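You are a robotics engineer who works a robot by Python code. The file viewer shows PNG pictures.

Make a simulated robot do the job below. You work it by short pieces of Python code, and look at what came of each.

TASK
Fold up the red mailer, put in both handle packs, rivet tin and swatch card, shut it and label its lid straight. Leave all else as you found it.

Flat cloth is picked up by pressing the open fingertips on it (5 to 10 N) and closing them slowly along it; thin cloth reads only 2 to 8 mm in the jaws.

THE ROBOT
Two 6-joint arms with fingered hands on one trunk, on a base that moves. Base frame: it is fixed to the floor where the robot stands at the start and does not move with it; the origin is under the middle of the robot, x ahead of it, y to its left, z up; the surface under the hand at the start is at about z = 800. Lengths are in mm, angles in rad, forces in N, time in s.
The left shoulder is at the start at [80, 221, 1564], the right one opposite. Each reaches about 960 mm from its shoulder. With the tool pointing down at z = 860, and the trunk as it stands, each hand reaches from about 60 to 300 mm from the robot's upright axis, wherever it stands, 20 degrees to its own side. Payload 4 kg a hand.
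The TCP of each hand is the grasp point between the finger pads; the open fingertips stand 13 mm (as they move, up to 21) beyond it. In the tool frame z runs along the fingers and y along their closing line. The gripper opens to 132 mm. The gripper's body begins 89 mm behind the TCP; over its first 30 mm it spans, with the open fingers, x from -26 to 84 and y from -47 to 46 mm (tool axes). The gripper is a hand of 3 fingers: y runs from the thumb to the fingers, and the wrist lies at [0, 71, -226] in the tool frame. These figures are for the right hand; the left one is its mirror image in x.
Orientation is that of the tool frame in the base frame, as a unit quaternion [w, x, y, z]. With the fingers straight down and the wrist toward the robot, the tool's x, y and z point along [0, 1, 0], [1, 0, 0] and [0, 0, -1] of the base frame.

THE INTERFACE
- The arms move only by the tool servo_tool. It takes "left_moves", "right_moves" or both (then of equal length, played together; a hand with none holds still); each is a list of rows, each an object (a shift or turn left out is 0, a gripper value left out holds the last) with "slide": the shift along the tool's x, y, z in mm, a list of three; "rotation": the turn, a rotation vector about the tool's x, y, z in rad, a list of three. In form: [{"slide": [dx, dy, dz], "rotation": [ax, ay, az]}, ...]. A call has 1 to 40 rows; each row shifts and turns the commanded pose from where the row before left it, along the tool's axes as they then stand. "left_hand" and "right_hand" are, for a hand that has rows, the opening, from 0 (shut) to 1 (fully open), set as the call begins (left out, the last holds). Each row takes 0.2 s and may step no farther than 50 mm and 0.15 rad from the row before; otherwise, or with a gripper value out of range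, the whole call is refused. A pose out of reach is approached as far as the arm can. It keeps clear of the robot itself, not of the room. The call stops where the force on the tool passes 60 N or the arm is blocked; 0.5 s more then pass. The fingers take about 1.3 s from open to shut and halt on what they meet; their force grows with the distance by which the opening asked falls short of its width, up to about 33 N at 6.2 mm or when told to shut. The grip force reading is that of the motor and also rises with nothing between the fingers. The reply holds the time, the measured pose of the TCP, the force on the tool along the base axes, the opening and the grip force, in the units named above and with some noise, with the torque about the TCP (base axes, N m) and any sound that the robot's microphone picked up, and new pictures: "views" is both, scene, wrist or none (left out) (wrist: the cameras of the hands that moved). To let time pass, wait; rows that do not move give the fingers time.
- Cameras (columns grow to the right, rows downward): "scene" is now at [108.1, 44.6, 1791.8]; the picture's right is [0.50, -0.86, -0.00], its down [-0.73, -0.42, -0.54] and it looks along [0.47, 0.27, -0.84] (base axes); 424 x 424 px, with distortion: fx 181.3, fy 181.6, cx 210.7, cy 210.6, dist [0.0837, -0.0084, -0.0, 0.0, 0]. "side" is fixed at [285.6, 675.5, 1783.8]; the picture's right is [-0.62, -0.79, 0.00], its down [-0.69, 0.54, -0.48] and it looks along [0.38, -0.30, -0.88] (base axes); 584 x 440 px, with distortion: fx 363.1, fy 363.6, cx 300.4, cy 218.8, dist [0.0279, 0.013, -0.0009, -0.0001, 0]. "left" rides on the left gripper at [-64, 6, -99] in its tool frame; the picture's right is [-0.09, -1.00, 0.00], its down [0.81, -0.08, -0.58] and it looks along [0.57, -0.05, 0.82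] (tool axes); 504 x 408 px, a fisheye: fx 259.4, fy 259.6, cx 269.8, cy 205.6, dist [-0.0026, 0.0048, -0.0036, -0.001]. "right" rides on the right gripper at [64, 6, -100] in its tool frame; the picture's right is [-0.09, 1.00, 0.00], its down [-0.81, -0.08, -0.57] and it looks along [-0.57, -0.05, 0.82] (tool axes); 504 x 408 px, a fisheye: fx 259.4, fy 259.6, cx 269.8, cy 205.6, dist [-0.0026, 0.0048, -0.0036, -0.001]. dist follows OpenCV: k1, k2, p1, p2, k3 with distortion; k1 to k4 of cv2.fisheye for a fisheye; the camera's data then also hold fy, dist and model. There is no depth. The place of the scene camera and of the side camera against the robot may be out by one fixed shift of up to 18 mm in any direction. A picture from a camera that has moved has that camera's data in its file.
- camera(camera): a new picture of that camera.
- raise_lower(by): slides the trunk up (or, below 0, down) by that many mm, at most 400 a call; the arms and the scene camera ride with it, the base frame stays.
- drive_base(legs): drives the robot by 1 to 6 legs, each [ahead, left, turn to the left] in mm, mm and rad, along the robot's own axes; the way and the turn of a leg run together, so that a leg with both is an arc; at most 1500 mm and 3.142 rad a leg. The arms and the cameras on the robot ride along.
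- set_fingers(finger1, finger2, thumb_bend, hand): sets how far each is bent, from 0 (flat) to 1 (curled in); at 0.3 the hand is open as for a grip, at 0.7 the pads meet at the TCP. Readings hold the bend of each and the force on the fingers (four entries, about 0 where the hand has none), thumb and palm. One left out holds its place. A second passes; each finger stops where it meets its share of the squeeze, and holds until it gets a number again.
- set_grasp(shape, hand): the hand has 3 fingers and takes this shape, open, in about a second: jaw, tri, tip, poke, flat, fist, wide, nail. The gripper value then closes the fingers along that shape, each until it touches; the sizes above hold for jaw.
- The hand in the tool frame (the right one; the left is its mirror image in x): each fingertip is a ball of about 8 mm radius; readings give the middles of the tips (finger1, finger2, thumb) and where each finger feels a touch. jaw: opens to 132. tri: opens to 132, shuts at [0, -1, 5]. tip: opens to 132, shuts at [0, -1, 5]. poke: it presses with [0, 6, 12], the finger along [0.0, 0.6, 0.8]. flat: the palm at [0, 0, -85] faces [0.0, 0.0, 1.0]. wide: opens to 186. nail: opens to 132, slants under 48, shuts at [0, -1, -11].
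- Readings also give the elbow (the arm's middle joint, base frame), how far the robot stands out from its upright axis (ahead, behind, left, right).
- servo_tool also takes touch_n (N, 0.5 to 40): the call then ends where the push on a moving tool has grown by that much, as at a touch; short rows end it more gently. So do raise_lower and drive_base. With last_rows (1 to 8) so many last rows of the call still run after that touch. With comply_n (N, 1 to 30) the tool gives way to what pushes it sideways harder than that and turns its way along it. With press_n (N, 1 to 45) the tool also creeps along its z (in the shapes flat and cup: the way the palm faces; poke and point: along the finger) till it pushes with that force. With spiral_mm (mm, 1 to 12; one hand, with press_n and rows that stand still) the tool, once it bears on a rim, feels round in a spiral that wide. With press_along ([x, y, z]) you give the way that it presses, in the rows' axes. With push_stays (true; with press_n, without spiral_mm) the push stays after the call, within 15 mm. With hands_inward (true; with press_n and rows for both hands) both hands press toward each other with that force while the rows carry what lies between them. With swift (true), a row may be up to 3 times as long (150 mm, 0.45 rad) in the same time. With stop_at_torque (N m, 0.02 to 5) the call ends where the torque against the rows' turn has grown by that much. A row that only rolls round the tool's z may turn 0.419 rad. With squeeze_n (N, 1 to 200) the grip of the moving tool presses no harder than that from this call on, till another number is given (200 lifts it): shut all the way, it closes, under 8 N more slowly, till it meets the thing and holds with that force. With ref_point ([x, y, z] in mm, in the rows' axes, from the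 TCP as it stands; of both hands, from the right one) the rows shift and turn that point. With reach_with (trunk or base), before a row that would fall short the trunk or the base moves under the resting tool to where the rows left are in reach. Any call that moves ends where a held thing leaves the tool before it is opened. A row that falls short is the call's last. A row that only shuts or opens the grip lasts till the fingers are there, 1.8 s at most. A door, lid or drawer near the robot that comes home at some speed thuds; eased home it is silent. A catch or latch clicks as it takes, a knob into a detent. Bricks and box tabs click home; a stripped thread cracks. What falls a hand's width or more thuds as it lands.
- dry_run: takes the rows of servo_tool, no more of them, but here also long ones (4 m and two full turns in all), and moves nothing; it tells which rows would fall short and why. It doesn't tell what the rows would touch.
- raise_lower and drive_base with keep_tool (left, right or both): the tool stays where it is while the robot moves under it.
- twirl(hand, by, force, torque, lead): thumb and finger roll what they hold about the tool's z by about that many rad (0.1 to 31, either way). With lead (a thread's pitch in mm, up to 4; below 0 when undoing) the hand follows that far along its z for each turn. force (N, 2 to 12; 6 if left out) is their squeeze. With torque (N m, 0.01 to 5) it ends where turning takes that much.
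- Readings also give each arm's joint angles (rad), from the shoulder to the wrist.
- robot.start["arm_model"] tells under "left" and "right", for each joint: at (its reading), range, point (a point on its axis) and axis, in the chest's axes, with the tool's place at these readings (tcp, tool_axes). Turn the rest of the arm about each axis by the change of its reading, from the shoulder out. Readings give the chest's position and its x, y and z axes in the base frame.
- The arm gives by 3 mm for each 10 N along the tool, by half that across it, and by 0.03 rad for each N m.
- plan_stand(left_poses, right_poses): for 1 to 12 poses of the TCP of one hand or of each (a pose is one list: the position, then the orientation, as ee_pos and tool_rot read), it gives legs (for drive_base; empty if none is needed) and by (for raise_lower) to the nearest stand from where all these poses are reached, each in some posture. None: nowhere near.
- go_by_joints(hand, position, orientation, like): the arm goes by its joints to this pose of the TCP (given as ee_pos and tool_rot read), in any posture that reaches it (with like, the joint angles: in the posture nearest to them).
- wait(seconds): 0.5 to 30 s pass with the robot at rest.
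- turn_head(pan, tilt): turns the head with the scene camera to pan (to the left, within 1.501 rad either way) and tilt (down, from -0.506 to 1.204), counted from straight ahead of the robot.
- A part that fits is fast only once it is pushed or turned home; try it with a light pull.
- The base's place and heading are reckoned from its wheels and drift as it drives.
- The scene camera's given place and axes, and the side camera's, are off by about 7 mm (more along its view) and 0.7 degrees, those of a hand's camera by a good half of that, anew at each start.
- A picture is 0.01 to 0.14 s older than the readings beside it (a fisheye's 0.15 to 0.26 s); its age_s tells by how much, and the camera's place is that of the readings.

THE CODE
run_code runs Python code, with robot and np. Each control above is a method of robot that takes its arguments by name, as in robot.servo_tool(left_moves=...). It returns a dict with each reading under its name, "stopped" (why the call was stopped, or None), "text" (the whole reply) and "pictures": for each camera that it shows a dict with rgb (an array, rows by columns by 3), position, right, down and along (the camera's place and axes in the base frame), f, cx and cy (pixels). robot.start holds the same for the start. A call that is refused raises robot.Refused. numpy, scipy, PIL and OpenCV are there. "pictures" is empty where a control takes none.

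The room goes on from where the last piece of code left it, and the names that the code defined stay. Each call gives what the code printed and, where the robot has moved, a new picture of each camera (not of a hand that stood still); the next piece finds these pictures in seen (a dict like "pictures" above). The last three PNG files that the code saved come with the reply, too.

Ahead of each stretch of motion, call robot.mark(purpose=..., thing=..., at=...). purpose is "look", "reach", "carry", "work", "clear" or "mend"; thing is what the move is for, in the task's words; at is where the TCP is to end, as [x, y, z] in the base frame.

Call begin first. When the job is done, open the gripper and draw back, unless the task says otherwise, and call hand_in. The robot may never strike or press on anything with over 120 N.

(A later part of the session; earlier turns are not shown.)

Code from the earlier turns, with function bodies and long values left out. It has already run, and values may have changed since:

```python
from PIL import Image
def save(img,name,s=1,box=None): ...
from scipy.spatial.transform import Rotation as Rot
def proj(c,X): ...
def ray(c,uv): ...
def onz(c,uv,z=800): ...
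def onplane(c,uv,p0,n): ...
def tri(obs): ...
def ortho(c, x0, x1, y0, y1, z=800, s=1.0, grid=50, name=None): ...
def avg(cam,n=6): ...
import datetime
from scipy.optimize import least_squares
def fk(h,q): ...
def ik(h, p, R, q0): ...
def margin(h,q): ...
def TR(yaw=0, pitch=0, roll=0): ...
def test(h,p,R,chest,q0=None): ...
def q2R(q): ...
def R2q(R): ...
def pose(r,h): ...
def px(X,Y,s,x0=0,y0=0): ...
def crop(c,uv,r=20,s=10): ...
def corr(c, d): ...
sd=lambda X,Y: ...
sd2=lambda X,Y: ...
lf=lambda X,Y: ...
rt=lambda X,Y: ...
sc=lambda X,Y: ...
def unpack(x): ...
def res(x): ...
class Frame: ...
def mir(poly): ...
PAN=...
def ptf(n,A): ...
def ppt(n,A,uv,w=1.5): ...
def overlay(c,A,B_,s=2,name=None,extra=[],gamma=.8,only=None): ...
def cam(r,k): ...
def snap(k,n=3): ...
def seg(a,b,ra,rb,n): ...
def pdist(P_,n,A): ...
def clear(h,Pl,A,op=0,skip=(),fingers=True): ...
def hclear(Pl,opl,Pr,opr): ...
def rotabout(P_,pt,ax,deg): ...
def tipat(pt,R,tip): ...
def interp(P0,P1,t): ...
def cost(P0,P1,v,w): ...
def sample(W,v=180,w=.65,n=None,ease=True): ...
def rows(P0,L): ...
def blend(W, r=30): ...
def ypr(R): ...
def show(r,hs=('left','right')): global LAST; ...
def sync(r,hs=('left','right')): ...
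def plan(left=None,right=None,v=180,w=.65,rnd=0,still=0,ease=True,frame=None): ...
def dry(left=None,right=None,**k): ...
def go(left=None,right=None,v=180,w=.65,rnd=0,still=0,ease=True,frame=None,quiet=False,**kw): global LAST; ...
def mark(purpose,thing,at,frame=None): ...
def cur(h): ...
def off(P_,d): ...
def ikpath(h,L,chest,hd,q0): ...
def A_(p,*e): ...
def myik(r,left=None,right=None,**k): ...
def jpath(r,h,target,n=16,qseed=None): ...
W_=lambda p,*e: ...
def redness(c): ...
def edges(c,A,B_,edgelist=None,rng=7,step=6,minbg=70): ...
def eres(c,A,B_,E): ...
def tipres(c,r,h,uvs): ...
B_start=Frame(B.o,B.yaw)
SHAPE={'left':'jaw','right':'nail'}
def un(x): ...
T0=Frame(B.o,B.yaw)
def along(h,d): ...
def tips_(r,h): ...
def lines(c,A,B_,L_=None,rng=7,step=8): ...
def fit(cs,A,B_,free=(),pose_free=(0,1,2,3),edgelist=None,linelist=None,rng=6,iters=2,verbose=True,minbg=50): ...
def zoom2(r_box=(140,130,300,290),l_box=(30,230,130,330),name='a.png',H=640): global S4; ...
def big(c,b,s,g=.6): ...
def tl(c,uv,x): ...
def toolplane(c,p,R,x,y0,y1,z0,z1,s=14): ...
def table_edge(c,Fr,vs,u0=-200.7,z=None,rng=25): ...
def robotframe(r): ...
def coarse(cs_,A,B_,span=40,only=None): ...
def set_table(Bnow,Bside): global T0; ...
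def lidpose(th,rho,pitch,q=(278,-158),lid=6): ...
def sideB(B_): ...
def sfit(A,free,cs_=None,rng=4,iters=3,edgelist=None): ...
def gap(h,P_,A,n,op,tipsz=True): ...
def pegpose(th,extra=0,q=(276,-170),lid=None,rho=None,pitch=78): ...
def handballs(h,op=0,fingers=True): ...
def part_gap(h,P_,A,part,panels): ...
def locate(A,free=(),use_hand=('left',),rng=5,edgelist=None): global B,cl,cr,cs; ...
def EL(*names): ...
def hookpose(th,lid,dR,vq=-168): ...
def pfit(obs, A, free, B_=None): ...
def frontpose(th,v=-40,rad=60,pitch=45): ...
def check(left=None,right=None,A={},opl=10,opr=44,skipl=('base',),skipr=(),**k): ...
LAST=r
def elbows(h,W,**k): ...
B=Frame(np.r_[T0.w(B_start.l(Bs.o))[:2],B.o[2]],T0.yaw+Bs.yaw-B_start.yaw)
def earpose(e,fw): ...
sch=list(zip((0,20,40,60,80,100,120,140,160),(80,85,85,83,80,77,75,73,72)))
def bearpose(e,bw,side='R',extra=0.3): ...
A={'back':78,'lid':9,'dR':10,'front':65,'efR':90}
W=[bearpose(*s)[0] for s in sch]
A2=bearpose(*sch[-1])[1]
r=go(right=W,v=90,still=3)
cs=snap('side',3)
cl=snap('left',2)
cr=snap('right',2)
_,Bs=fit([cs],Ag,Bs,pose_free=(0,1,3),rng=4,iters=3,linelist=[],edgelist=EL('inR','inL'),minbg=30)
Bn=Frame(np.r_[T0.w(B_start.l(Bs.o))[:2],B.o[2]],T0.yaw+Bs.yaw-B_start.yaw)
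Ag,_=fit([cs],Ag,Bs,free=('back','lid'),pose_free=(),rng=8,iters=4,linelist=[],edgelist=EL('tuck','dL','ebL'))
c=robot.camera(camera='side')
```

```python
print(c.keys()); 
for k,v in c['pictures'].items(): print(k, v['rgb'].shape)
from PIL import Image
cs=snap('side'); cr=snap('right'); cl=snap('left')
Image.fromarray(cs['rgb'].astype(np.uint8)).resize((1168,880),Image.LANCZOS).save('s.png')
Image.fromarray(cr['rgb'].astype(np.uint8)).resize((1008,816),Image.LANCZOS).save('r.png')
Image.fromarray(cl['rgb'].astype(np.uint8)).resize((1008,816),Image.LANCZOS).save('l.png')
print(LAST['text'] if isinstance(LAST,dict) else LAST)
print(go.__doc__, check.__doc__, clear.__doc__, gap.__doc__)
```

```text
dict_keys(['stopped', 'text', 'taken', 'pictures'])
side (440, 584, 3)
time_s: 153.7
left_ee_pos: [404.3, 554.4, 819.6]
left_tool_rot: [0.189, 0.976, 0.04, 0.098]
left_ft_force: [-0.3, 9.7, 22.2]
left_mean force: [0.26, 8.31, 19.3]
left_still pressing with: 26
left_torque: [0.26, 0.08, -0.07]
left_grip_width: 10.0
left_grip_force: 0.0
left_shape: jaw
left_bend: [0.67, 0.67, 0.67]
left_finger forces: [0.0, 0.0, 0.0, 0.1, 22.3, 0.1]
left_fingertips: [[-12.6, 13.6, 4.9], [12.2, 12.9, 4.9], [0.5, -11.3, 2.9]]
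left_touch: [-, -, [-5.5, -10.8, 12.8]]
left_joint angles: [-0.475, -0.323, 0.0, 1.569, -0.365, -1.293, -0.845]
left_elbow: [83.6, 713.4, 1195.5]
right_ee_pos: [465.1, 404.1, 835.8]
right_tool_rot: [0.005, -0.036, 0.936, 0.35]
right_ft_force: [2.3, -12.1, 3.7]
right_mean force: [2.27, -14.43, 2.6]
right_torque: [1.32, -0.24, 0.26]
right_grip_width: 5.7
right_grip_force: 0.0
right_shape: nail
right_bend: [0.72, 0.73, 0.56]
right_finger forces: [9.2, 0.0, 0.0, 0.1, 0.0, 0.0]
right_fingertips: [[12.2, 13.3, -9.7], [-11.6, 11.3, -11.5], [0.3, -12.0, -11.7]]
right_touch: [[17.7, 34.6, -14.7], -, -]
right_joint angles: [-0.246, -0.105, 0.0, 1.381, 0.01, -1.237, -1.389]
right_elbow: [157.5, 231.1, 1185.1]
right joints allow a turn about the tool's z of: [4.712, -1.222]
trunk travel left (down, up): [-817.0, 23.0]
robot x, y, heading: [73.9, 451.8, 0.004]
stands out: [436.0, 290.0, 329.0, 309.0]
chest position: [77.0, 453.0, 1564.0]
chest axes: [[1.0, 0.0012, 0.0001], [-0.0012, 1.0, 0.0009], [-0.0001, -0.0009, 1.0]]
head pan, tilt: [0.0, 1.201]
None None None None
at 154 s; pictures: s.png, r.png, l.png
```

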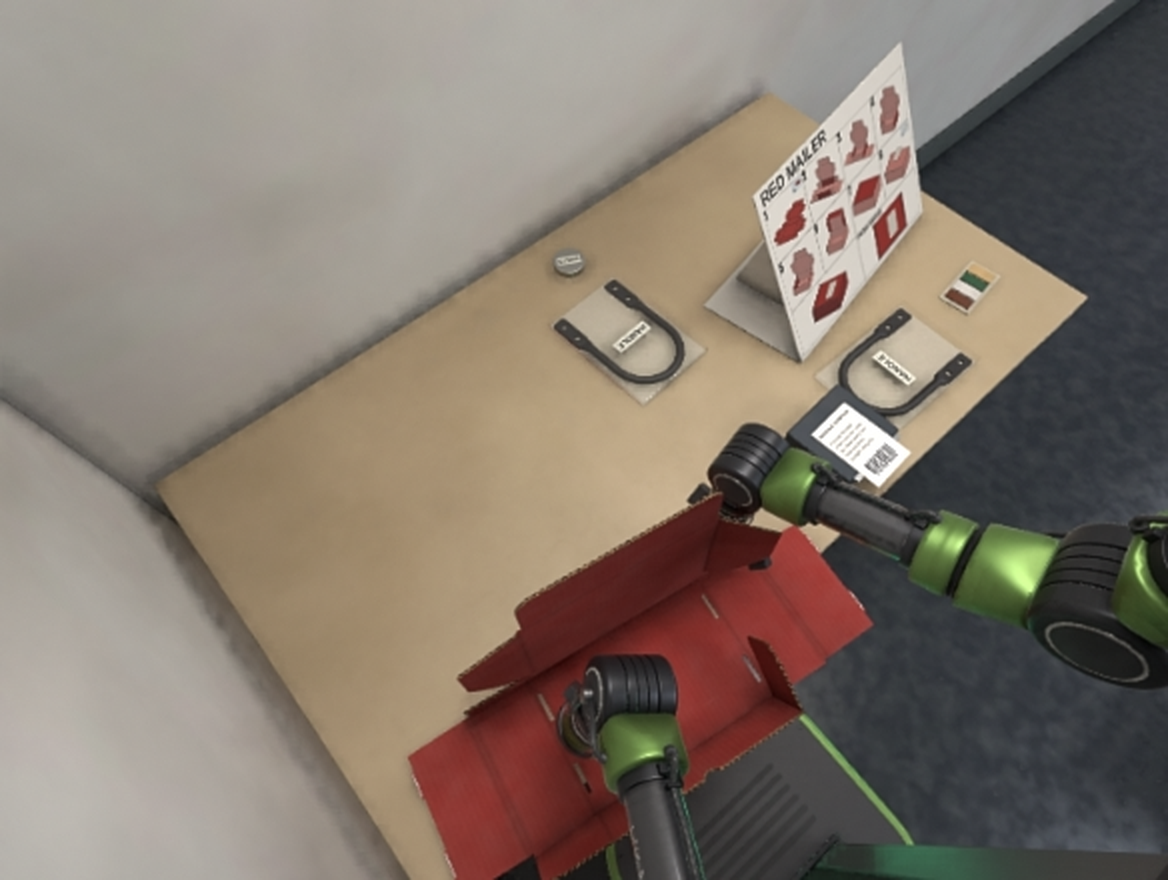

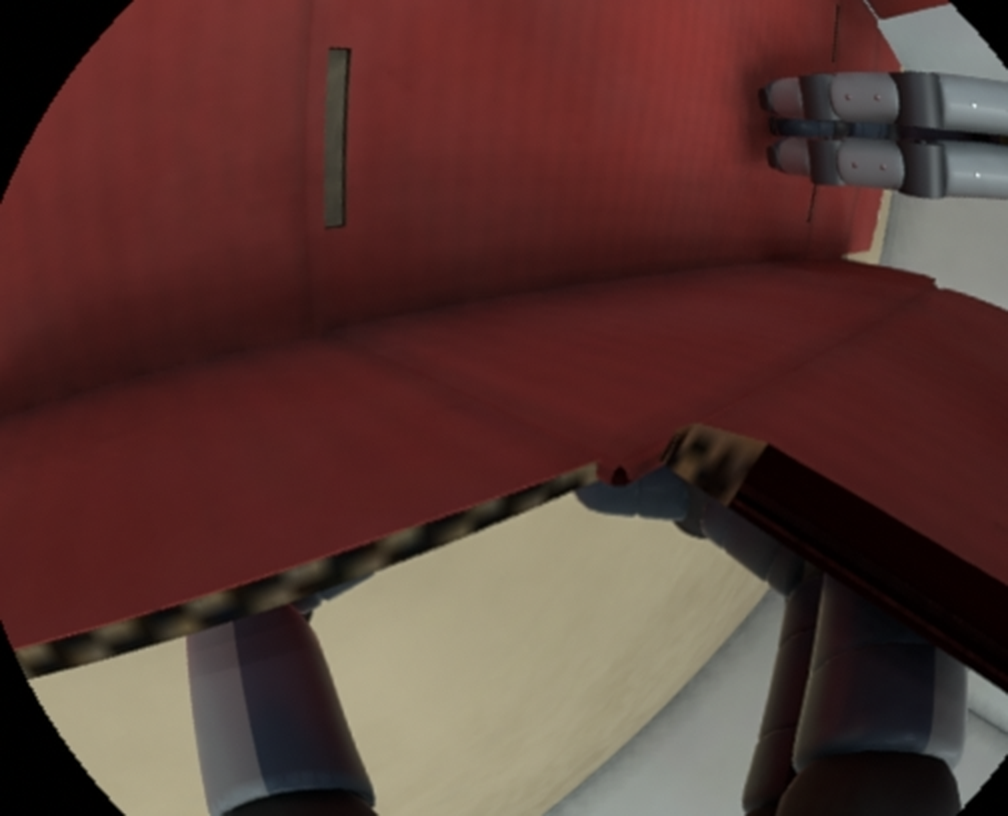

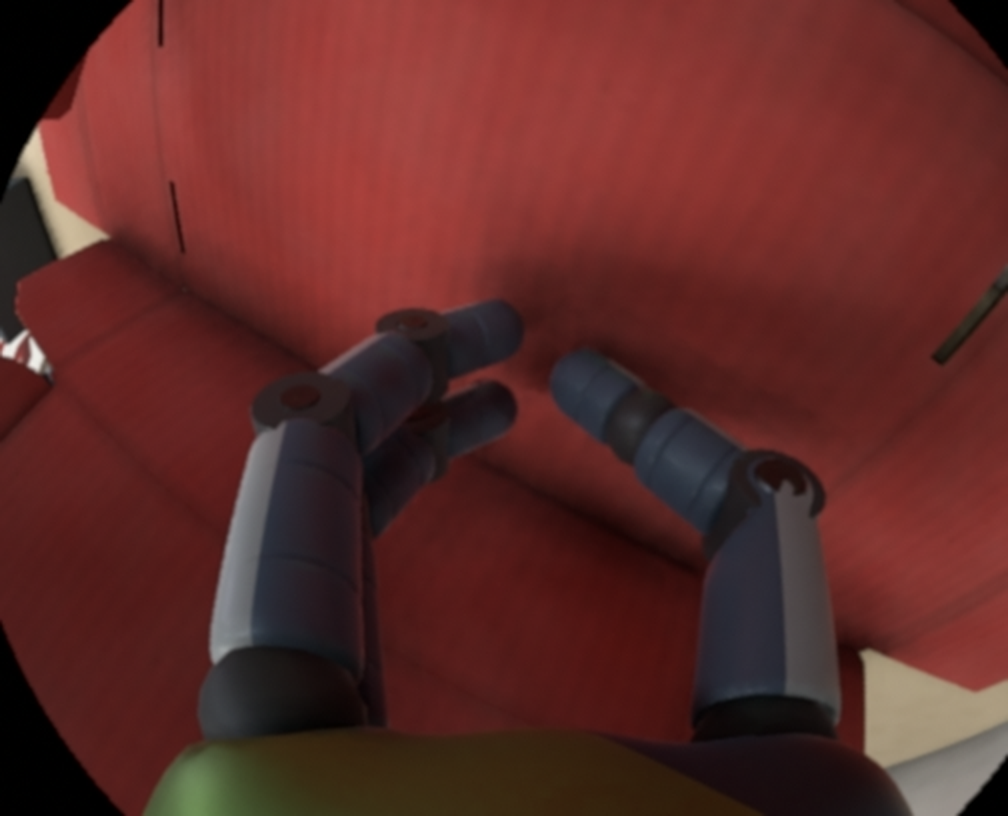

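```python
B0=B; B=Bn
print(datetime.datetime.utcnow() if hasattr(datetime,'datetime') else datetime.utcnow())
print(A)
for h in ('left','right'):
    p,R=cur(h); print(h,p,ypr(R))
p,R=cur('right')
tgt=(p+np.array([3,-70,0]),R)
print(clear('right',tgt,dict(A,back=90),6,skip=('back','ebR','dR','lid')))
myik(LAST,right=[tgt])
mark('mend','red mailer: back the fingers out from behind the back wall',tgt[0])
r=go(right=[tgt],v=80,still=2)
cs=snap('side'); cr=snap('right'); 
Image.fromarray(cs['rgb'].astype(np.uint8)[180:,170:470]).resize((1200,1040),Image.LANCZOS).save('s.png')
```

```text
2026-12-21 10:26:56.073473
{'back': 78, 'lid': 9, 'dR': 10, 'front': 65, 'efR': 90}
left [18.6 45.9 19.8] [-79.1  22.3  10.7]
right [100.1 -88.8  32.2] [102.4  39.   -1.3]
[(29, 'fing', 'outR'), (32, 'fing', 'strR')]
right 0.74/5 0.74/5 [-0.06, -0.14, 0.0, 1.42, -0.02, -1.27, -1.55]
t 156.0 stopped: None {}
left uvw [20.1 44.5 19.6] ypr [-79.1  22.5  10.8] cmd-meas [-1.5  1.4  0.2] F [-4.2  0.3 28.7] op 9.4 gf 0.1 ff [0.0, 0.1, 0.0, 0.1, 28.4, 0.0]
right uvw [ 103.  -159.    30.1] ypr [102.6  39.   -1.6] cmd-meas [0.2 0.1 2.1] F [ 1.5  0.1 -0.1] op 5.7 gf 0.0 ff [0.5, 0.0, 0.1, 0.0, 0.1, 0.0]
at 156 s; pictures: scene, right, side, s.png
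```

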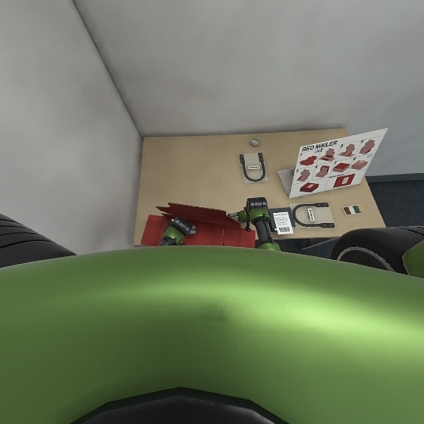

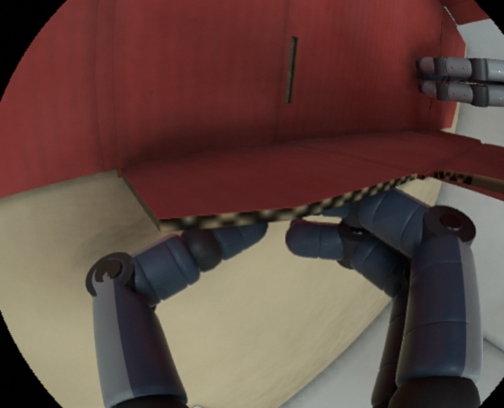

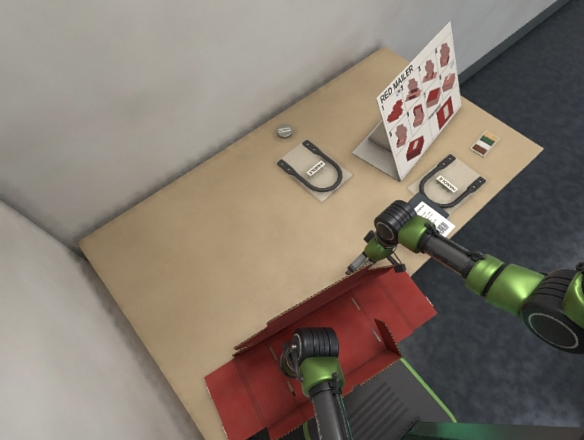

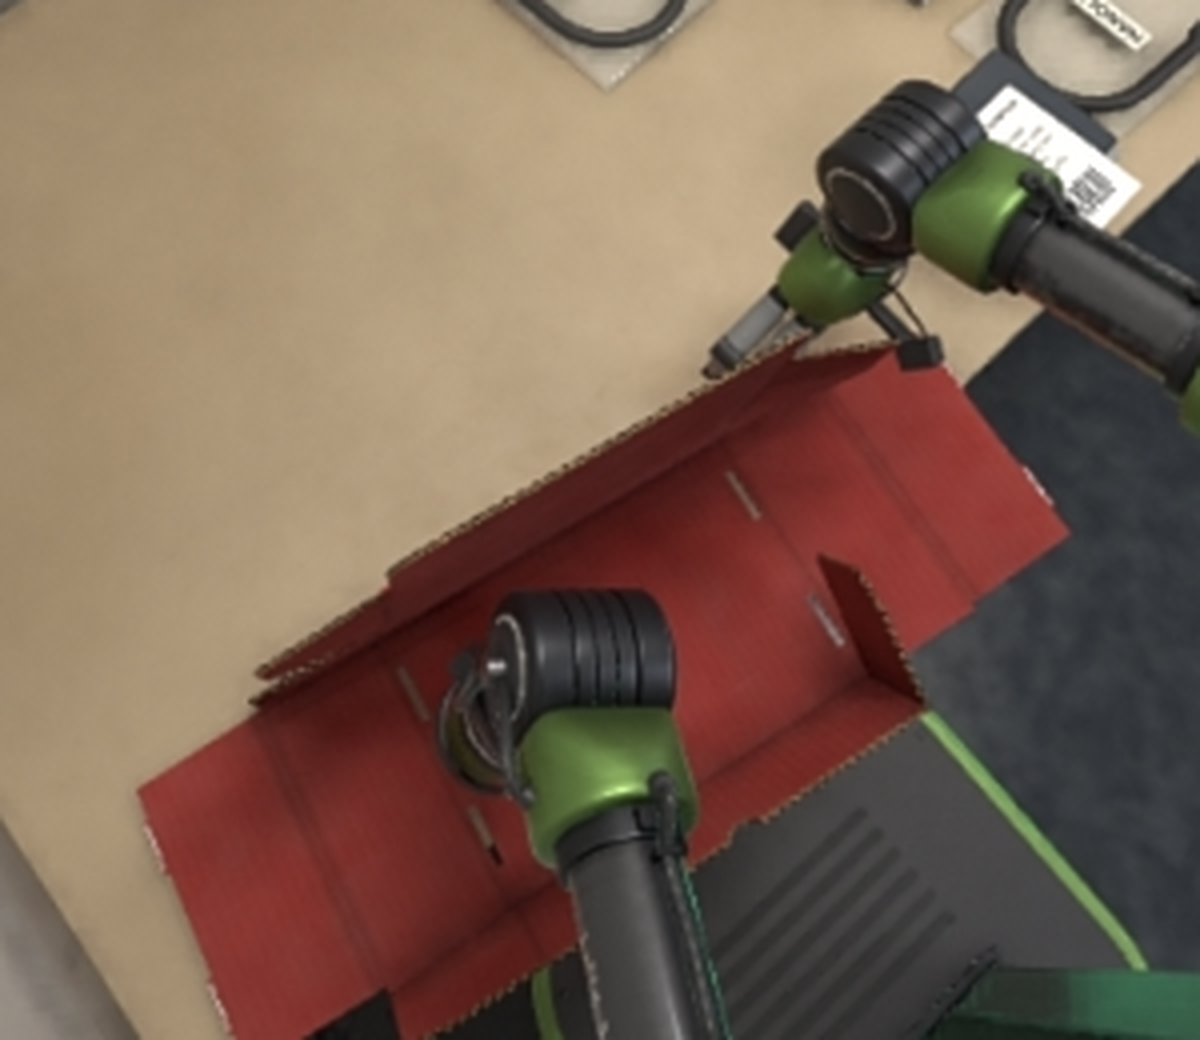

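```python
cs=snap('side',4); cr=snap('right',3); cl=snap('left',3)
A=dict(A,back=88,dR=25)
A1,Bs=fit([cs],A,sideB(B),free=('front','back','efR'),pose_free=(0,1,3),rng=5,linelist=[],iters=3,edgelist=EL('outR','inR','outL','inL','front','efR','efL','tuck'))
Bt=Frame(np.r_[T0.w(B_start.l(Bs.o))[:2],B.o[2]],T0.yaw+Bs.yaw-B_start.yaw)
print(A1,Bt.o,Bt.yaw,T0.l(Bt.o))
im=overlay(cs,A1,Bs,s=4); Image.fromarray(im[180*4:,170*4:470*4]).save('s.png')
overlay(cr,A1,Bt,s=2,name='r.png'); overlay(cl,A1,Bt,s=2,name='l.png')
print(LAST['right_touch'],LAST['right_fingertips'])
```

```text
fit [(97, 0.19)] d [-2.5 -0.5  0. ] dyaw -0.77 {'front': 67.8, 'back': 84.7, 'efR': 82.5}
{'back': np.float64(84.7414454914804), 'lid': 9, 'dR': 25, 'front': np.float64(67.82720994230158), 'efR': np.float64(82.50204296169919)} [374.  510.9 802.6] -9.105060100122486 [-177.3   30.8    0.7]
[[20.2, 33.2, -14.1], None, None] [[11.8, 11.5, -10.4], [-11.6, 11.3, -11.5], [0.3, -12.0, -11.7]]
at 156 s; pictures: s.png, r.png, l.png
```

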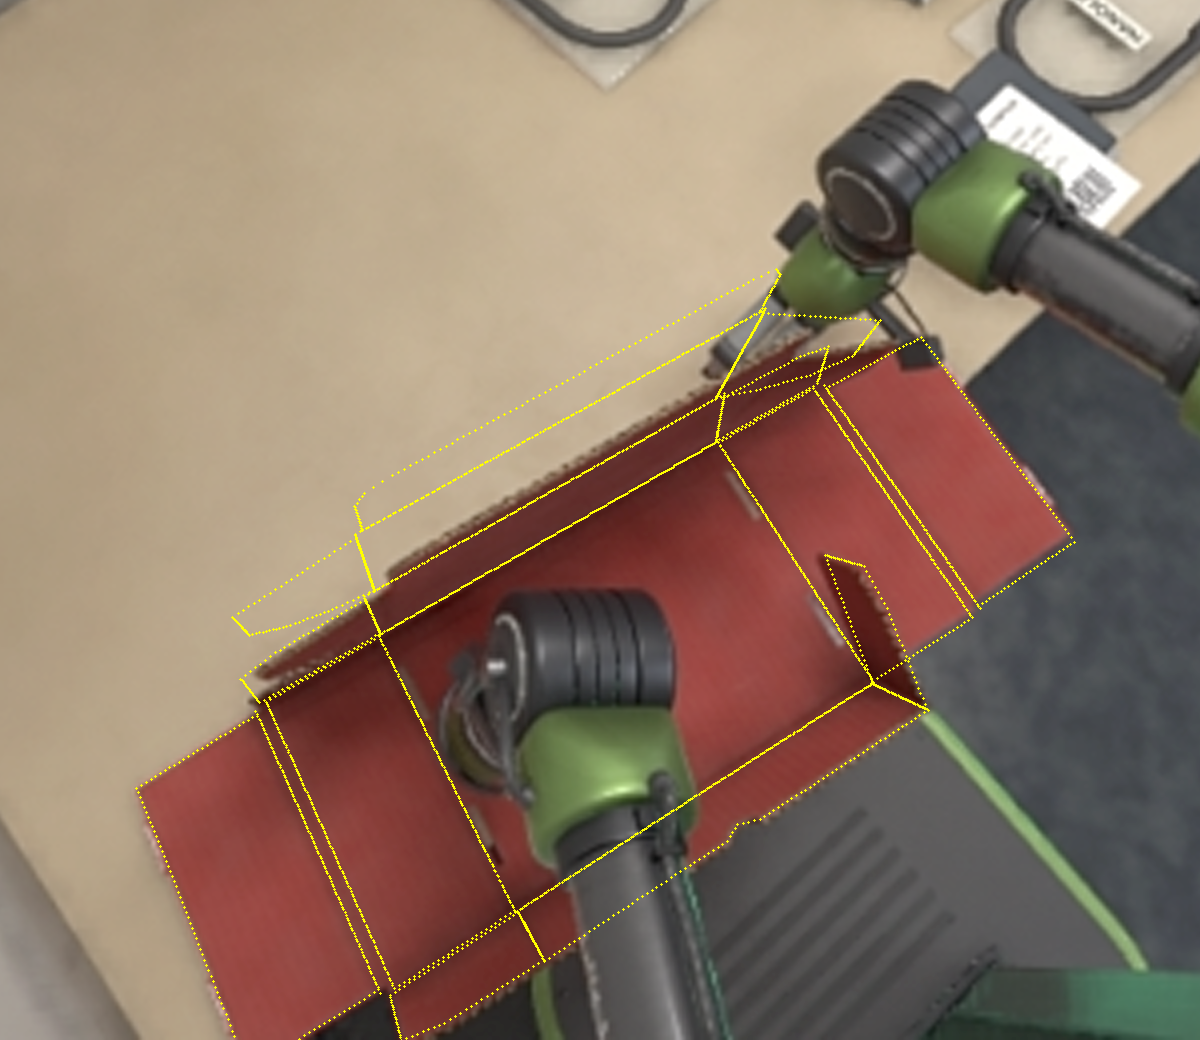

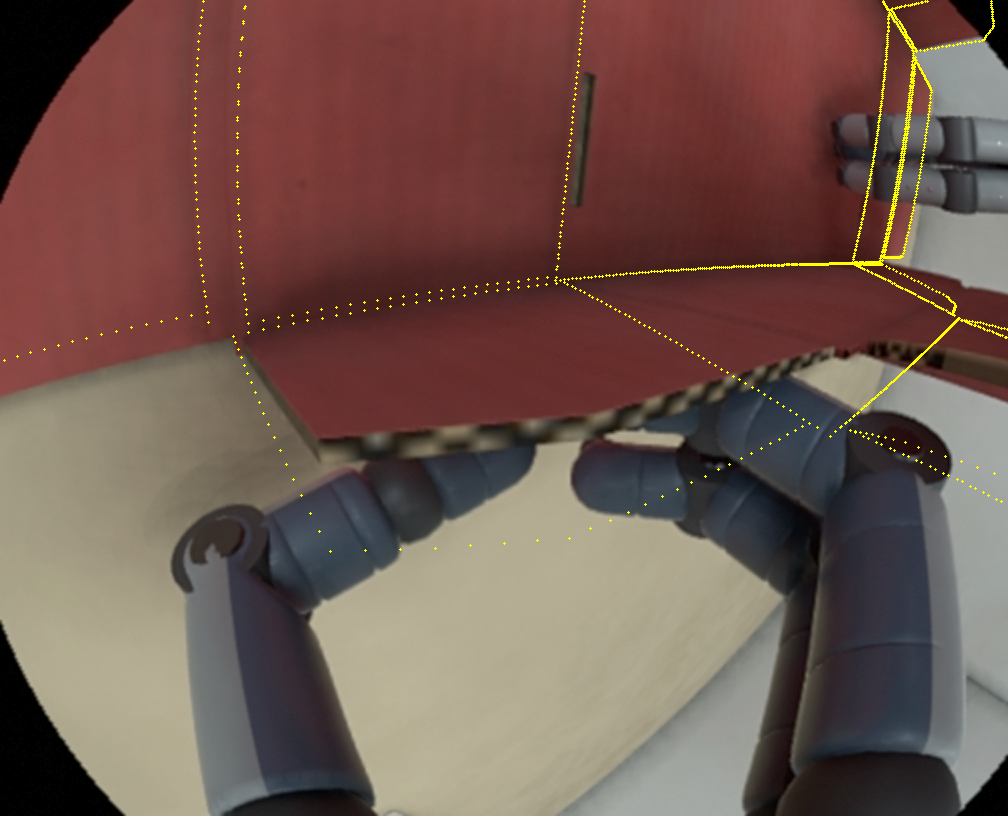

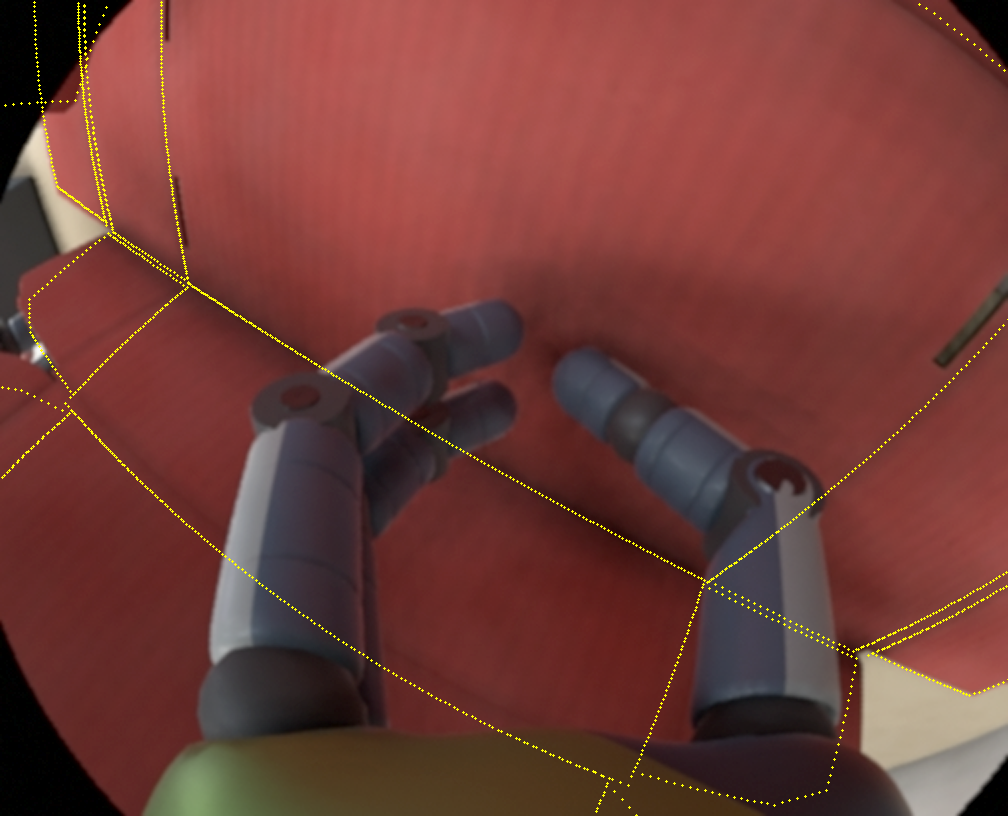

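```python
B=Bt
p,R=pose(LAST,'right')
a=toolplane(cr,p,R,0,-90,10,-100,20,s=7); b=toolplane(cr,p,R,12,-10,90,-100,20,s=7)
Image.fromarray(np.hstack([a,b])).save('t.png')
Ax=dict(A1,back=99,lid=5)
obs=[(cr,B,'ebR',(151,-213.5),(159,220)),(cr,B,'ebR',(92,-213.5),(120,172)),(cs,Bs,'dL',(311.5,192.5),(170+262/4,180+672/4)),(cs,Bs,'dR',(311.5,-192.5),(170+897/4,180+350/4)),(cs,Bs,'tuck',(414,112),(170+392/4,180+572/4)),(cs,Bs,'tuck',(414,-112),(170+803/4,180+340/4)),(cs,Bs,'ebL',(151,213.5),(170+250/4,180+703/4))]
A2=pfit(obs,Ax,['back','lid','dR'])
overlay(cr,A2,B,s=2,name='r.png')
```

```text
{'back': 97.5, 'lid': 0.9, 'dR': 17.3, 'front': np.float64(67.82720994230158), 'efR': np.float64(82.50204296169919)} [-5.1  0.9 -3.9 -5.5 -1.6 -0.5  1.9 -0.6  2.4 -1.3  3.8 -1.7 -0.4 -1.1]
at 156 s; pictures: t.png, r.png
```

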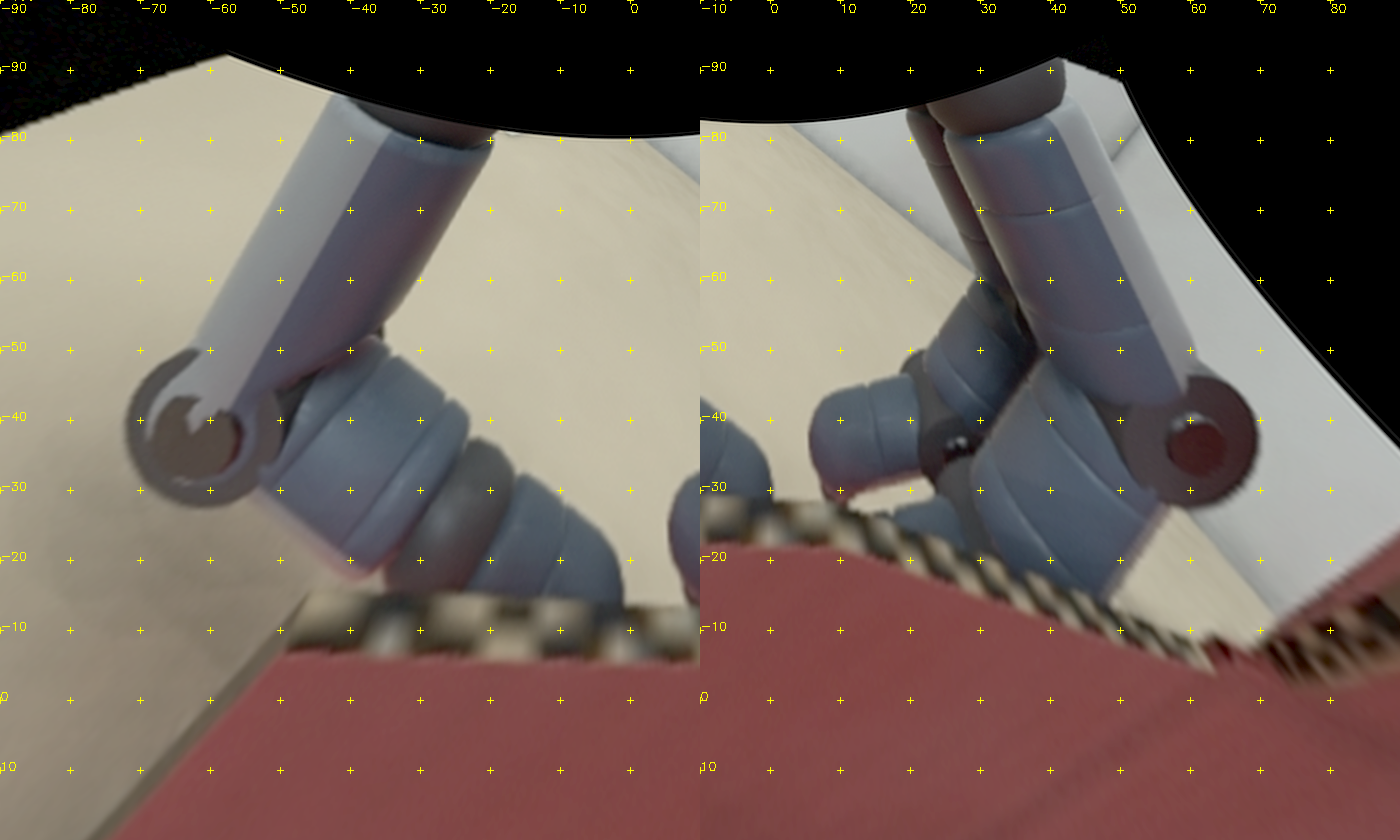

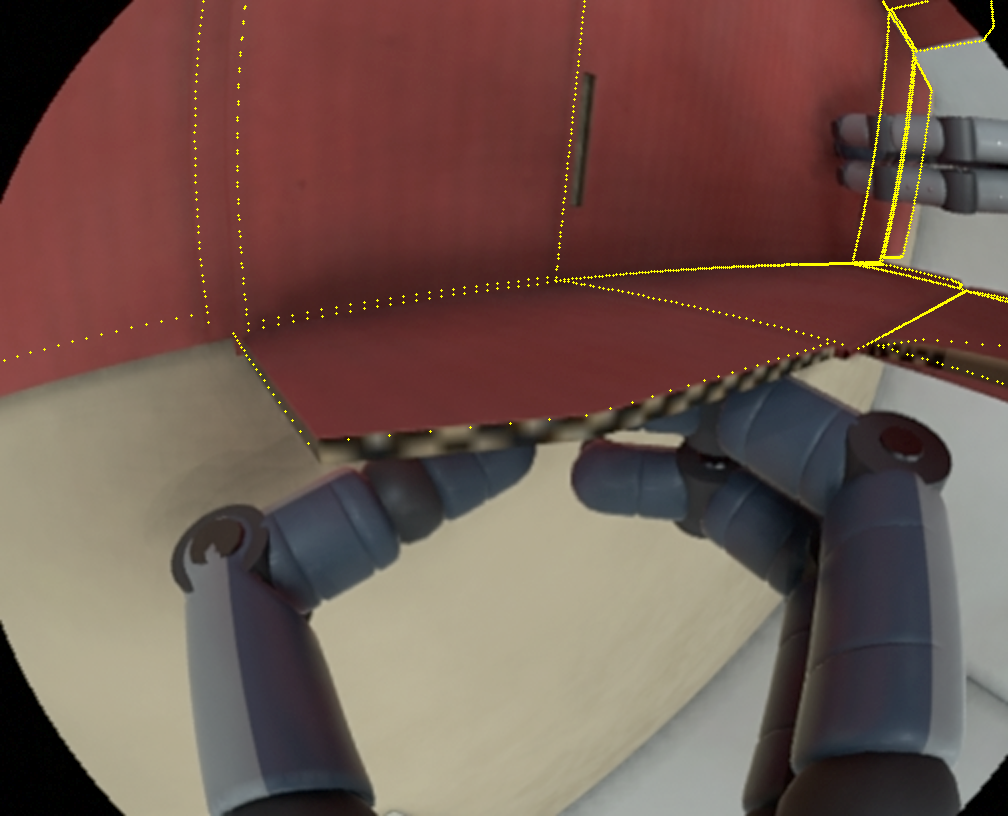

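```python
from functools import lru_cache
@lru_cache(None)
def finger_chain(y,z):
    # y: outward coordinate of the tip, returns base, knuckle, joint, tip as (y,z)
    l=(58.5,34.5,19.); b=np.array([24.,-95.])
    def pts(q):
        a=np.array([q[0],q[0]-q[1],q[0]-1.14*q[1]]); return b+np.cumsum(np.stack([np.sin(a),np.cos(a)],1)*np.array(l)[:,None],0)
    s=least_squares(lambda q:pts(q)[-1]-[y,z],[.4,.9],bounds=([-1.5,0],[2,2.4])); P=pts(s.x); P[-1]=[y,z]
    return np.vstack([b,P])
def nomtips(shape,op):
    z=5. if shape=='jaw' else float(np.interp(op,[48,70],[-11.5,5]))
    return [(12,8+op/2,z),(-12,8+op/2,z),(0,-9-op/2,z-.5)]
def handballs(h,op=0,fingers=True):
    m=1 if h=='right' else -1; L=[]
    for y in (-19,0,19): L+=[('body',np.array([0,y,-112.]),28)]
    L+=[('neck',p,r) for p,r in seg((0,0,-135),(0,50,-198),36,42,4)]+[('wrist',np.array([0,71,-226.]),58)]
    L+=[('cam',np.array([66*m,6,-104.]),19),('cam',np.array([45*m,6,-112.]),14),('cam',np.array([66*m,6,-135.]),16),('cam',np.array([-44*m,0,-140.]),18)]
    if fingers:
        T=op if not np.isscalar(op) else nomtips(SHAPE[h],op)
        for (x,y,z),sg,nm in zip(T,(1,1,-1),('f1','f2','th')):
            C=finger_chain(round(float(y*sg),1),round(float(z),1)); C=np.c_[np.full(4,x),C[:,0]*sg,C[:,1]]
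            L+=[(nm+'p',p,r) for p,r in seg(C[0],C[1],11.5,10,6)]+[(nm+'m',p,r) for p,r in seg(C[1],C[2],10,9.5,5)[1:]]+[(nm+'d',p,r) for p,r in seg(C[2],C[3],9.5,8,4)[1:]]
    return L
def nearest(h,P_,A,n,op):
    L=handballs(h,op); X=np.array([P_[0]+P_[1]@p for _,p,_ in L]); d=pdist(X,n,A)+.5-np.array([q for _,_,q in L]); i=d.argmin()
    Rn_,t=ptf(n,A); q=(X[i]-t)@Rn_
    return float(d[i]),L[i][0],q.round(0)
def lowest(h,P_,op):
    return min((round(float((P_[0]+P_[1]@p)[2]-r),1),n) for n,p,r in handballs(h,op))
print(finger_chain(11.4,-11.),finger_chain(8.,5.),finger_chain(74.,5.),finger_chain(31.,-12.))
A=dict(A2); print(nearest('right',B.inv(pose(LAST,'right')),A,'ebR',6),lowest('right',B.inv(pose(LAST,'right')),6))
TH6=np.array([0,-12,-11.7])
def lean(ax,deg): return Rot.from_rotvec(np.array(ax,float)*np.radians(deg)).as_matrix()
def bear2(e,bw,side='R',low=7,rad=None):
    g=-1 if side=='R' else 1; h='right' if side=='R' else 'left'; n='eb'+side
    A2=dict(A,back=bw); A2[n]=e
    yaw=np.interp(e,[0,45,90,130,160],[88,88,76,66,58]); rho=np.interp(e,[0,45,90,130,160],[24,22,10,2,0]); pit=np.interp(e,[0,45,90,160],[42,46,48,44])
    R=lean((0,1,0),rho)@TR(-g*yaw,pit)
    rad=rad or np.interp(e,[0,45,90,160],[66,68,66,64])
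    for back in np.arange(50,0,-.5):
        P_=tipat(ppt(n,A2,(90+20,g*(129+rad)),1.5-back),R,TH6)
        P_[0][2]+=low-lowest(h,P_,6)[0]
        if nearest(h,P_,A2,n,6)[0]<0: break
    return P_,A2
for e in (0,15,30,45,60,75,90,110,130,150,160):
    P_,Ae=bear2(e,86)
    print(e,P_[0].round(0),ypr(P_[1]).round(0),nearest('right',P_,Ae,'ebR',6),lowest('right',P_,6),clear('right',P_,Ae,6,skip=('ebR','base','outR','strR','inR')),hclear(cur('left'),10,P_,6))
```

```text
[[ 24.  -95. ]
 [ 53.1 -44.2]
 [ 27.6 -21. ]
 [ 11.4 -11. ]] [[ 24.  -95. ]
 [ 39.  -38.5]
 [ 20.2  -9.6]
 [  8.    5. ]] [[ 24.  -95. ]
 [ 53.1 -44.2]
 [ 66.7 -12.6]
 [ 74.    5. ]] [[ 24.  -95. ]
 [ 64.9 -53.1]
 [ 44.8 -25. ]
 [ 31.  -12. ]]
(1.0411377433643878, 'f1m', array([ 151., -152.,  -10.])) (19.6, 'thm')
0 [ 106. -178.   19.] [68. 37. 31.] (-0.42190012705084357, 'f1d', array([ 127., -177.,   -7.])) (7.0, 'thm') [(31, 'f1p', 'dR'), (34, 'f1m', 'back')] (193, 'f1m', 'f1m')
15 [  92. -181.   20.] [68. 38. 30.] (-0.3107841863160985, 'f1d', array([ 128., -180.,   -7.])) (7.0, 'thp') [(22, 'f1p', 'dR'), (34, 'f1m', 'back')] (191, 'f1p', 'f1m')
30 [  77. -182.   22.] [68. 40. 30.] (-0.3423408622573909, 'f1d', array([ 128., -185.,   -7.])) (7.0, 'thp') [(15, 'f1p', 'dR'), (35, 'f1p', 'back')] (188, 'f1p', 'f1m')
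45 [  62. -178.   23.] [67. 41. 30.] (-0.17273440874861024, 'f1m', array([ 146., -182.,   -9.])) (7.0, 'thp') [(14, 'f1p', 'dR'), (33, 'f2p', 'back')] (181, 'f2p', 'f1m')
60 [  50. -171.   23.] [67. 42. 24.] (-0.30481839213899065, 'f1m', array([ 145., -187.,   -9.])) (7.0, 'thp') [(14, 'f2p', 'dR'), (30, 'f2p', 'back')] (170, 'f2p', 'f1m')
75 [  38. -160.   23.] [66. 43. 19.] (-0.1941414774379826, 'f1m', array([ 144., -192.,   -9.])) (7.0, 'thp') [(16, 'f2p', 'dR'), (30, 'f2p', 'back')] (156, 'f2p', 'f1m')
90 [  30. -145.   24.] [66. 45. 14.] (-0.20674884704856034, 'f1m', array([ 152., -197.,   -9.])) (7.0, 'thp') [(25, 'f1d', 'efR'), (25, 'f2p', 'dR')] (139, 'f2p', 'f1m')
110 [  25. -120.   23.] [65. 45.  8.] (-0.49370720689117675, 'f2m', array([ 159., -181.,   -9.])) (7.0, 'thp') [(13, 'cam', 'efR'), (25, 'wrist', 'dR')] (112, 'f2p', 'f1m')
130 [ 27. -98.  23.] [64. 45.  3.] (-0.07634667411115537, 'f2m', array([ 160., -189.,   -9.])) (7.0, 'thp') [(-8, 'cam', 'efR'), (35, 'wrist', 'dR')] (88, 'f2p', 'f1m')
150 [ 39. -75.  23.] [60. 44.  1.] (-0.18509973916073896, 'f2m', array([ 160., -196.,   -9.])) (7.0, 'thp') [(2, 'body', 'efR'), (31, 'f2m', 'back')] (66, 'f2p', 'f1m')
160 [ 48. -66.  22.] [58. 44.  0.] (-0.39940212687518617, 'f2m', array([ 152., -198.,   -9.])) (7.0, 'thp') [(3, 'body', 'efR'), (22, 'f2m', 'back')] (59, 'f1p', 'f1m')
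at 156 s; pictures: none, as the robot has not moved
```

```python
POKE=[(12,12,-48),(-12,12,-48),(0,-1,5)]
def bear3(e,bw,op,tip,sched,side='R',low=7,hgt=20):
    g=-1 if side=='R' else 1; h='right' if side=='R' else 'left'; n='eb'+side
    A2=dict(A,back=bw); A2[n]=e
    yaw,rho,pit,rad=[np.interp(e,sched[0],s) for s in sched[1:]]
    R=lean((0,1,0),rho)@TR(-g*yaw,pit)
    for back in np.arange(50,0,-.5):
        P_=tipat(ppt(n,A2,(90+hgt,g*(129+rad)),1.5-back),R,tip)
        P_[0][2]+=low-lowest(h,P_,op)[0]
        if nearest(h,P_,A2,n,op)[0]<0: break
    return P_,A2
print(finger_chain(12.,-48.))
for name,op,tip,sched in (('nail',6,TH6,([0,45,90,130,160],[62,70,80,84,84],[24,22,10,2,0],[42,46,50,46,44],[70,70,66,64,64])),
    ('poke',POKE,np.array([0,-1,5.]),([0,45,90,130,160],[112,105,90,82,80],[22,18,8,0,0],[48,50,50,44,42],[72,72,68,64,64]))):
    print(name)
    for e in (0,15,30,45,60,75,90,110,130,150,160):
        P_,Ae=bear3(e,86,op,tip,sched)
        print(e,P_[0].round(0),ypr(P_[1]).round(0),nearest('right',P_,Ae,'ebR',op)[1:],lowest('right',P_,op),clear('right',P_,Ae,op,skip=('ebR','base','outR','strR','inR')),hclear(cur('left'),10,P_,op)[0])
```

```text
[[ 24.  -95. ]
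 [ 64.7 -53. ]
 [ 30.9 -46.1]
 [ 12.  -48. ]]
nail
0 [ 117. -184.   12.] [48. 28. 24.] ('thm', array([ 106., -216.,   -8.])) (7.0, 'thm') [(16, 'cam', 'dR'), (43, 'f1m', 'back')] 201
15 [  93. -185.   14.] [50. 30. 25.] ('thm', array([ 104., -218.,   -8.])) (7.0, 'thm') [(29, 'f1p', 'dR'), (35, 'f1m', 'back')] 193
30 [  78. -183.   15.] [51. 33. 25.] ('f1d', array([ 122., -181.,   -7.])) (7.0, 'thm') [(20, 'f1p', 'dR'), (32, 'f1p', 'back')] 187
45 [  63. -179.   17.] [53. 35. 26.] ('f1d', array([ 122., -185.,   -7.])) (7.0, 'thm') [(16, 'f1p', 'dR'), (32, 'f1p', 'back')] 179
60 [  51. -172.   20.] [58. 40. 23.] ('f1m', array([ 141., -184.,   -9.])) (7.0, 'thp') [(18, 'f2p', 'dR'), (33, 'f2p', 'back')] 169
75 [  39. -160.   24.] [63. 44. 19.] ('f1m', array([ 145., -192.,   -9.])) (7.0, 'thp') [(16, 'f2p', 'dR'), (32, 'f2p', 'back')] 156
90 [  29. -143.   27.] [69. 47. 15.] ('f1m', array([ 147., -200.,   -9.])) (7.0, 'thp') [(25, 'f1d', 'efR'), (25, 'f2p', 'dR')] 139
110 [  22. -121.   26.] [76. 47.  9.] ('f2m', array([ 161., -184.,   -9.])) (7.0, 'thp') [(16, 'wrist', 'dR'), (23, 'f1d', 'efR')] 115
130 [ 23. -97.  25.] [82. 46.  3.] ('f2m', array([ 160., -196.,   -9.])) (7.0, 'thp') [(5, 'cam', 'efR'), (8, 'wrist', 'dR')] 90
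150 [ 34. -72.  23.] [83. 45.  1.] ('f2m', array([ 151., -205.,   -9.])) (7.0, 'thp') [(-7, 'cam', 'efR'), (-6, 'cam', 'dR')] 65
160 [ 45. -62.  22.] [84. 44. -0.] ('f2m', array([ 143., -208.,   -9.])) (7.0, 'thp') [(-13, 'cam', 'dR'), (2, 'cam', 'efR')] 57
poke
0 [ 102. -204.   24.] [86. 52. 34.] ('thd', array([ 110., -201.,   -7.])) (7.0, 'thp') [(16, 'neck', 'disp'), (43, 'f1p', 'dR')] 223
15 [  83. -204.   24.] [85. 51. 32.] ('thd', array([ 108., -201.,   -7.])) (7.0, 'thp') [(19, 'neck', 'disp'), (30, 'f1p', 'dR')] 218
30 [  65. -199.   23.] [84. 51. 30.] ('thd', array([ 106., -201.,   -7.])) (7.0, 'thp') [(22, 'f1p', 'dR'), (26, 'neck', 'disp')] 208
45 [  49. -189.   23.] [83. 51. 28.] ('thd', array([ 105., -201.,   -7.])) (7.0, 'thp') [(15, 'f2p', 'dR'), (38, 'neck', 'disp')] 195
60 [  36. -175.   22.] [82. 50. 23.] ('thd', array([ 103., -199.,   -7.])) (7.0, 'thm') [(12, 'f2p', 'dR'), (42, 'f2p', 'back')] 180
75 [  28. -158.   21.] [82. 50. 18.] ('thd', array([ 101., -198.,   -7.])) (7.0, 'thm') [(20, 'f2p', 'dR'), (37, 'thd', 'efR')] 162
90 [  24. -141.   21.] [81. 49. 12.] ('thd', array([ 101., -196.,   -7.])) (7.0, 'thm') [(25, 'wrist', 'dR'), (31, 'thd', 'efR')] 142
110 [  27. -118.   20.] [82. 47.  6.] ('thd', array([ 100., -194.,   -7.])) (7.0, 'thm') [(8, 'wrist', 'dR'), (26, 'cam', 'efR')] 115
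130 [ 36. -97.  19.] [82. 44. -0.] ('thd', array([ 100., -192.,   -7.])) (7.0, 'thd') [(-3, 'cam', 'efR'), (3, 'wrist', 'dR')] 91
150 [ 50. -82.  19.] [81. 43.  0.] ('f2m', array([ 168., -183.,   -8.])) (7.0, 'thd') [(-9, 'cam', 'dR'), (-6, 'cam', 'efR')] 77
160 [ 57. -76.  19.] [80. 42.  0.] ('f2m', array([ 168., -184.,   -7.])) (7.0, 'thd') [(-16, 'cam', 'dR'), (3, 'cam', 'efR')] 72
at 156 s; pictures: none, as the robot has not moved
```

```python
sync(LAST,['right'])
SCH=([0,30,60,90,130,168],[60,60,68,70,58,46],[24,24,20,10,2,0],[42,44,46,42,33,32],[72,72,70,66,62,62])
W=[]
for e in (0,15,30,45,60,75,90,110,130,150,168):
    P_,Ae=bear3(e,np.interp(e,[0,30,90,168],[84,88,86,80]),6,TH6,SCH,low=8); W.append(P_)
    print(e,P_[0].round(0),ypr(P_[1]).round(0),nearest('right',P_,Ae,'ebR',6)[1:],lowest('right',P_,6),clear('right',P_,Ae,6,skip=('ebR','base','outR','strR','inR')),hclear(cur('left'),10,P_,6)[0])
pre=off(W[0],(5,-2,1))
A=dict(A,back=86)
check(right=[pre]+W,A=A,opr=6,skipr=('ebR','base','outR','strR','inR'),v=90)
print(elbows('right',[pre]+W,v=90)[::3])
print(dry(right=[pre]+W,v=90))
```

```text
0 [ 119. -186.   13.] [46. 27. 23.] ('thm', array([ 107., -217.,   -8.])) (8.0, 'thm') [(17, 'cam', 'dR'), (45, 'f1m', 'back')] 204
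15 [  94. -188.   13.] [46. 28. 24.] ('thm', array([ 105., -219.,   -7.])) (8.0, 'thm') [(31, 'cam', 'dR'), (37, 'f1m', 'back')] 195
30 [  76. -185.   14.] [46. 29. 24.] ('f1d', array([ 121., -181.,   -7.])) (8.0, 'thm') [(22, 'f1p', 'dR'), (32, 'f1p', 'back')] 187
45 [  63. -179.   16.] [49. 33. 24.] ('f1d', array([ 122., -184.,   -7.])) (8.0, 'thm') [(15, 'f1p', 'dR'), (30, 'f1p', 'back')] 179
60 [  50. -172.   18.] [53. 36. 23.] ('f1m', array([ 140., -181.,   -9.])) (8.0, 'thm') [(18, 'f1p', 'dR'), (32, 'f2p', 'back')] 168
75 [  40. -163.   18.] [57. 37. 18.] ('f1m', array([ 164., -181.,   -9.])) (8.0, 'thm') [(16, 'f2p', 'dR'), (28, 'f2p', 'back')] 155
90 [  31. -152.   18.] [62. 38. 12.] ('f1m', array([ 163., -191.,   -9.])) (8.0, 'thm') [(14, 'wrist', 'dR'), (27, 'f1d', 'efR')] 140
110 [  25. -132.   16.] [60. 35.  7.] ('f1m', array([ 157., -200.,   -9.])) (8.0, 'thm') [(6, 'cam', 'efR'), (20, 'wrist', 'dR')] 113
130 [  24. -111.   14.] [57. 32.  2.] ('f2p', array([ 162., -187.,   -9.])) (8.0, 'thm') [(4, 'cam', 'efR'), (40, 'f2p', 'back')] 87
150 [ 35. -84.  14.] [51. 32.  1.] ('f2p', array([ 162., -197.,   -8.])) (8.0, 'thm') [(-6, 'thp', 'efR'), (31, 'f2p', 'back')] 65
168 [ 54. -65.  14.] [46. 32.  0.] ('f2m', array([ 156., -203.,   -9.])) (8.0, 'thm') [(14, 'body', 'efR'), (14, 'f2p', 'back')] 52
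R [(4, 'f1p', 'dR'), (23, 'f1p', 'dR'), (20, 'cam', 'dR'), (20, 'cam', 'dR'), (19, 'f1p', 'dR'), (17, 'f2p', 'dR'), (10, 'cam', 'efR'), (5, 'body', 'efR'), (7, 'body', 'efR')]
hands (52, 'f1p', 'f1p')
right 0.72/5 0.66/5 0.61/5 0.55/5 0.50/5 0.45/5 0.41/5 0.41/5 0.41/5 0.43/5 0.49/5 0.57/5 0.66/5 0.67/5 0.65/5 0.63/5 0.63/5 0.62/5 0.62/5 [-0.66, -0.2, 0.0, 1.44, 0.0, -1.39, 0.02]
[[68, -223, -377], [89, -222, -377], [113, -224, -375], [58, -222, -376], [-7, -234, -368], [14, -263, -370], [48, -244, -375]]
every row is in reach
right fingertips at the last pose, as now bent (base frame): [[413.0, 449.0, 832.0], [428.0, 430.0, 832.0], [404.0, 428.0, 821.0]]
at 156 s; pictures: scene, side
```

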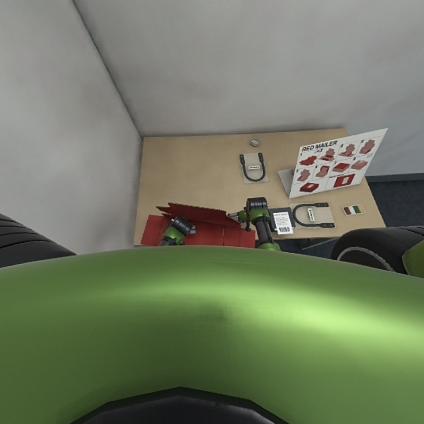

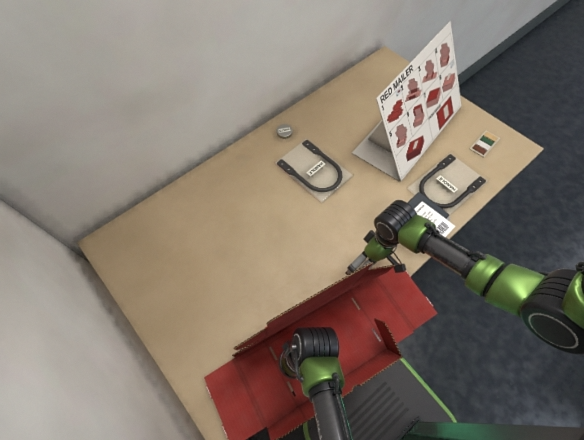

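```python
mark('work','red mailer: fold in the right back ear',W[3][0])
r=go(right=[pre],v=70,w=.6,quiet=True)
r=go(right=W[:3],v=60,still=2)
print(r['right_touch'])
def look(h=('right',),box=(170,470,180,440),s=4):
    global cs,cr,cl
    cs=snap('side',3); Image.fromarray(cs['rgb'][box[2]:box[3],box[0]:box[1]]).resize(((box[1]-box[0])*s,(box[3]-box[2])*s),Image.LANCZOS).save('s.png')
    cr=snap('right',2); cl=snap('left',2)
    Image.fromarray(np.hstack([(255*(c['rgb']/255.)**.75).astype(np.uint8) for c in (cl,cr)])).resize((1512,612),Image.LANCZOS).save('h.png')
look()
```

```text
t 160.1 stopped: None {}
left uvw [22.6 44.5 19.6] ypr [-78.3  22.6  10.8] cmd-meas [-2.2  2.2  0.2] F [-4.8 -3.  27.6] op 9.8 gf 0.1 ff [0.1, 0.0, 0.1, 0.0, 27.4, 0.0]
right uvw [  77.1 -184.8   13.9] ypr [45.5 29.  23.6] cmd-meas [-1.3  0.2  0.1] F [ 2.7  0.3 -0.3] op 5.7 gf 0.0 ff [1.2, 0.1, 0.1, 0.0, 0.1, 0.1]
[[17.5, 9.9, -7.6], None, None]
at 160 s; pictures: scene, right, side, s.png, h.png
```

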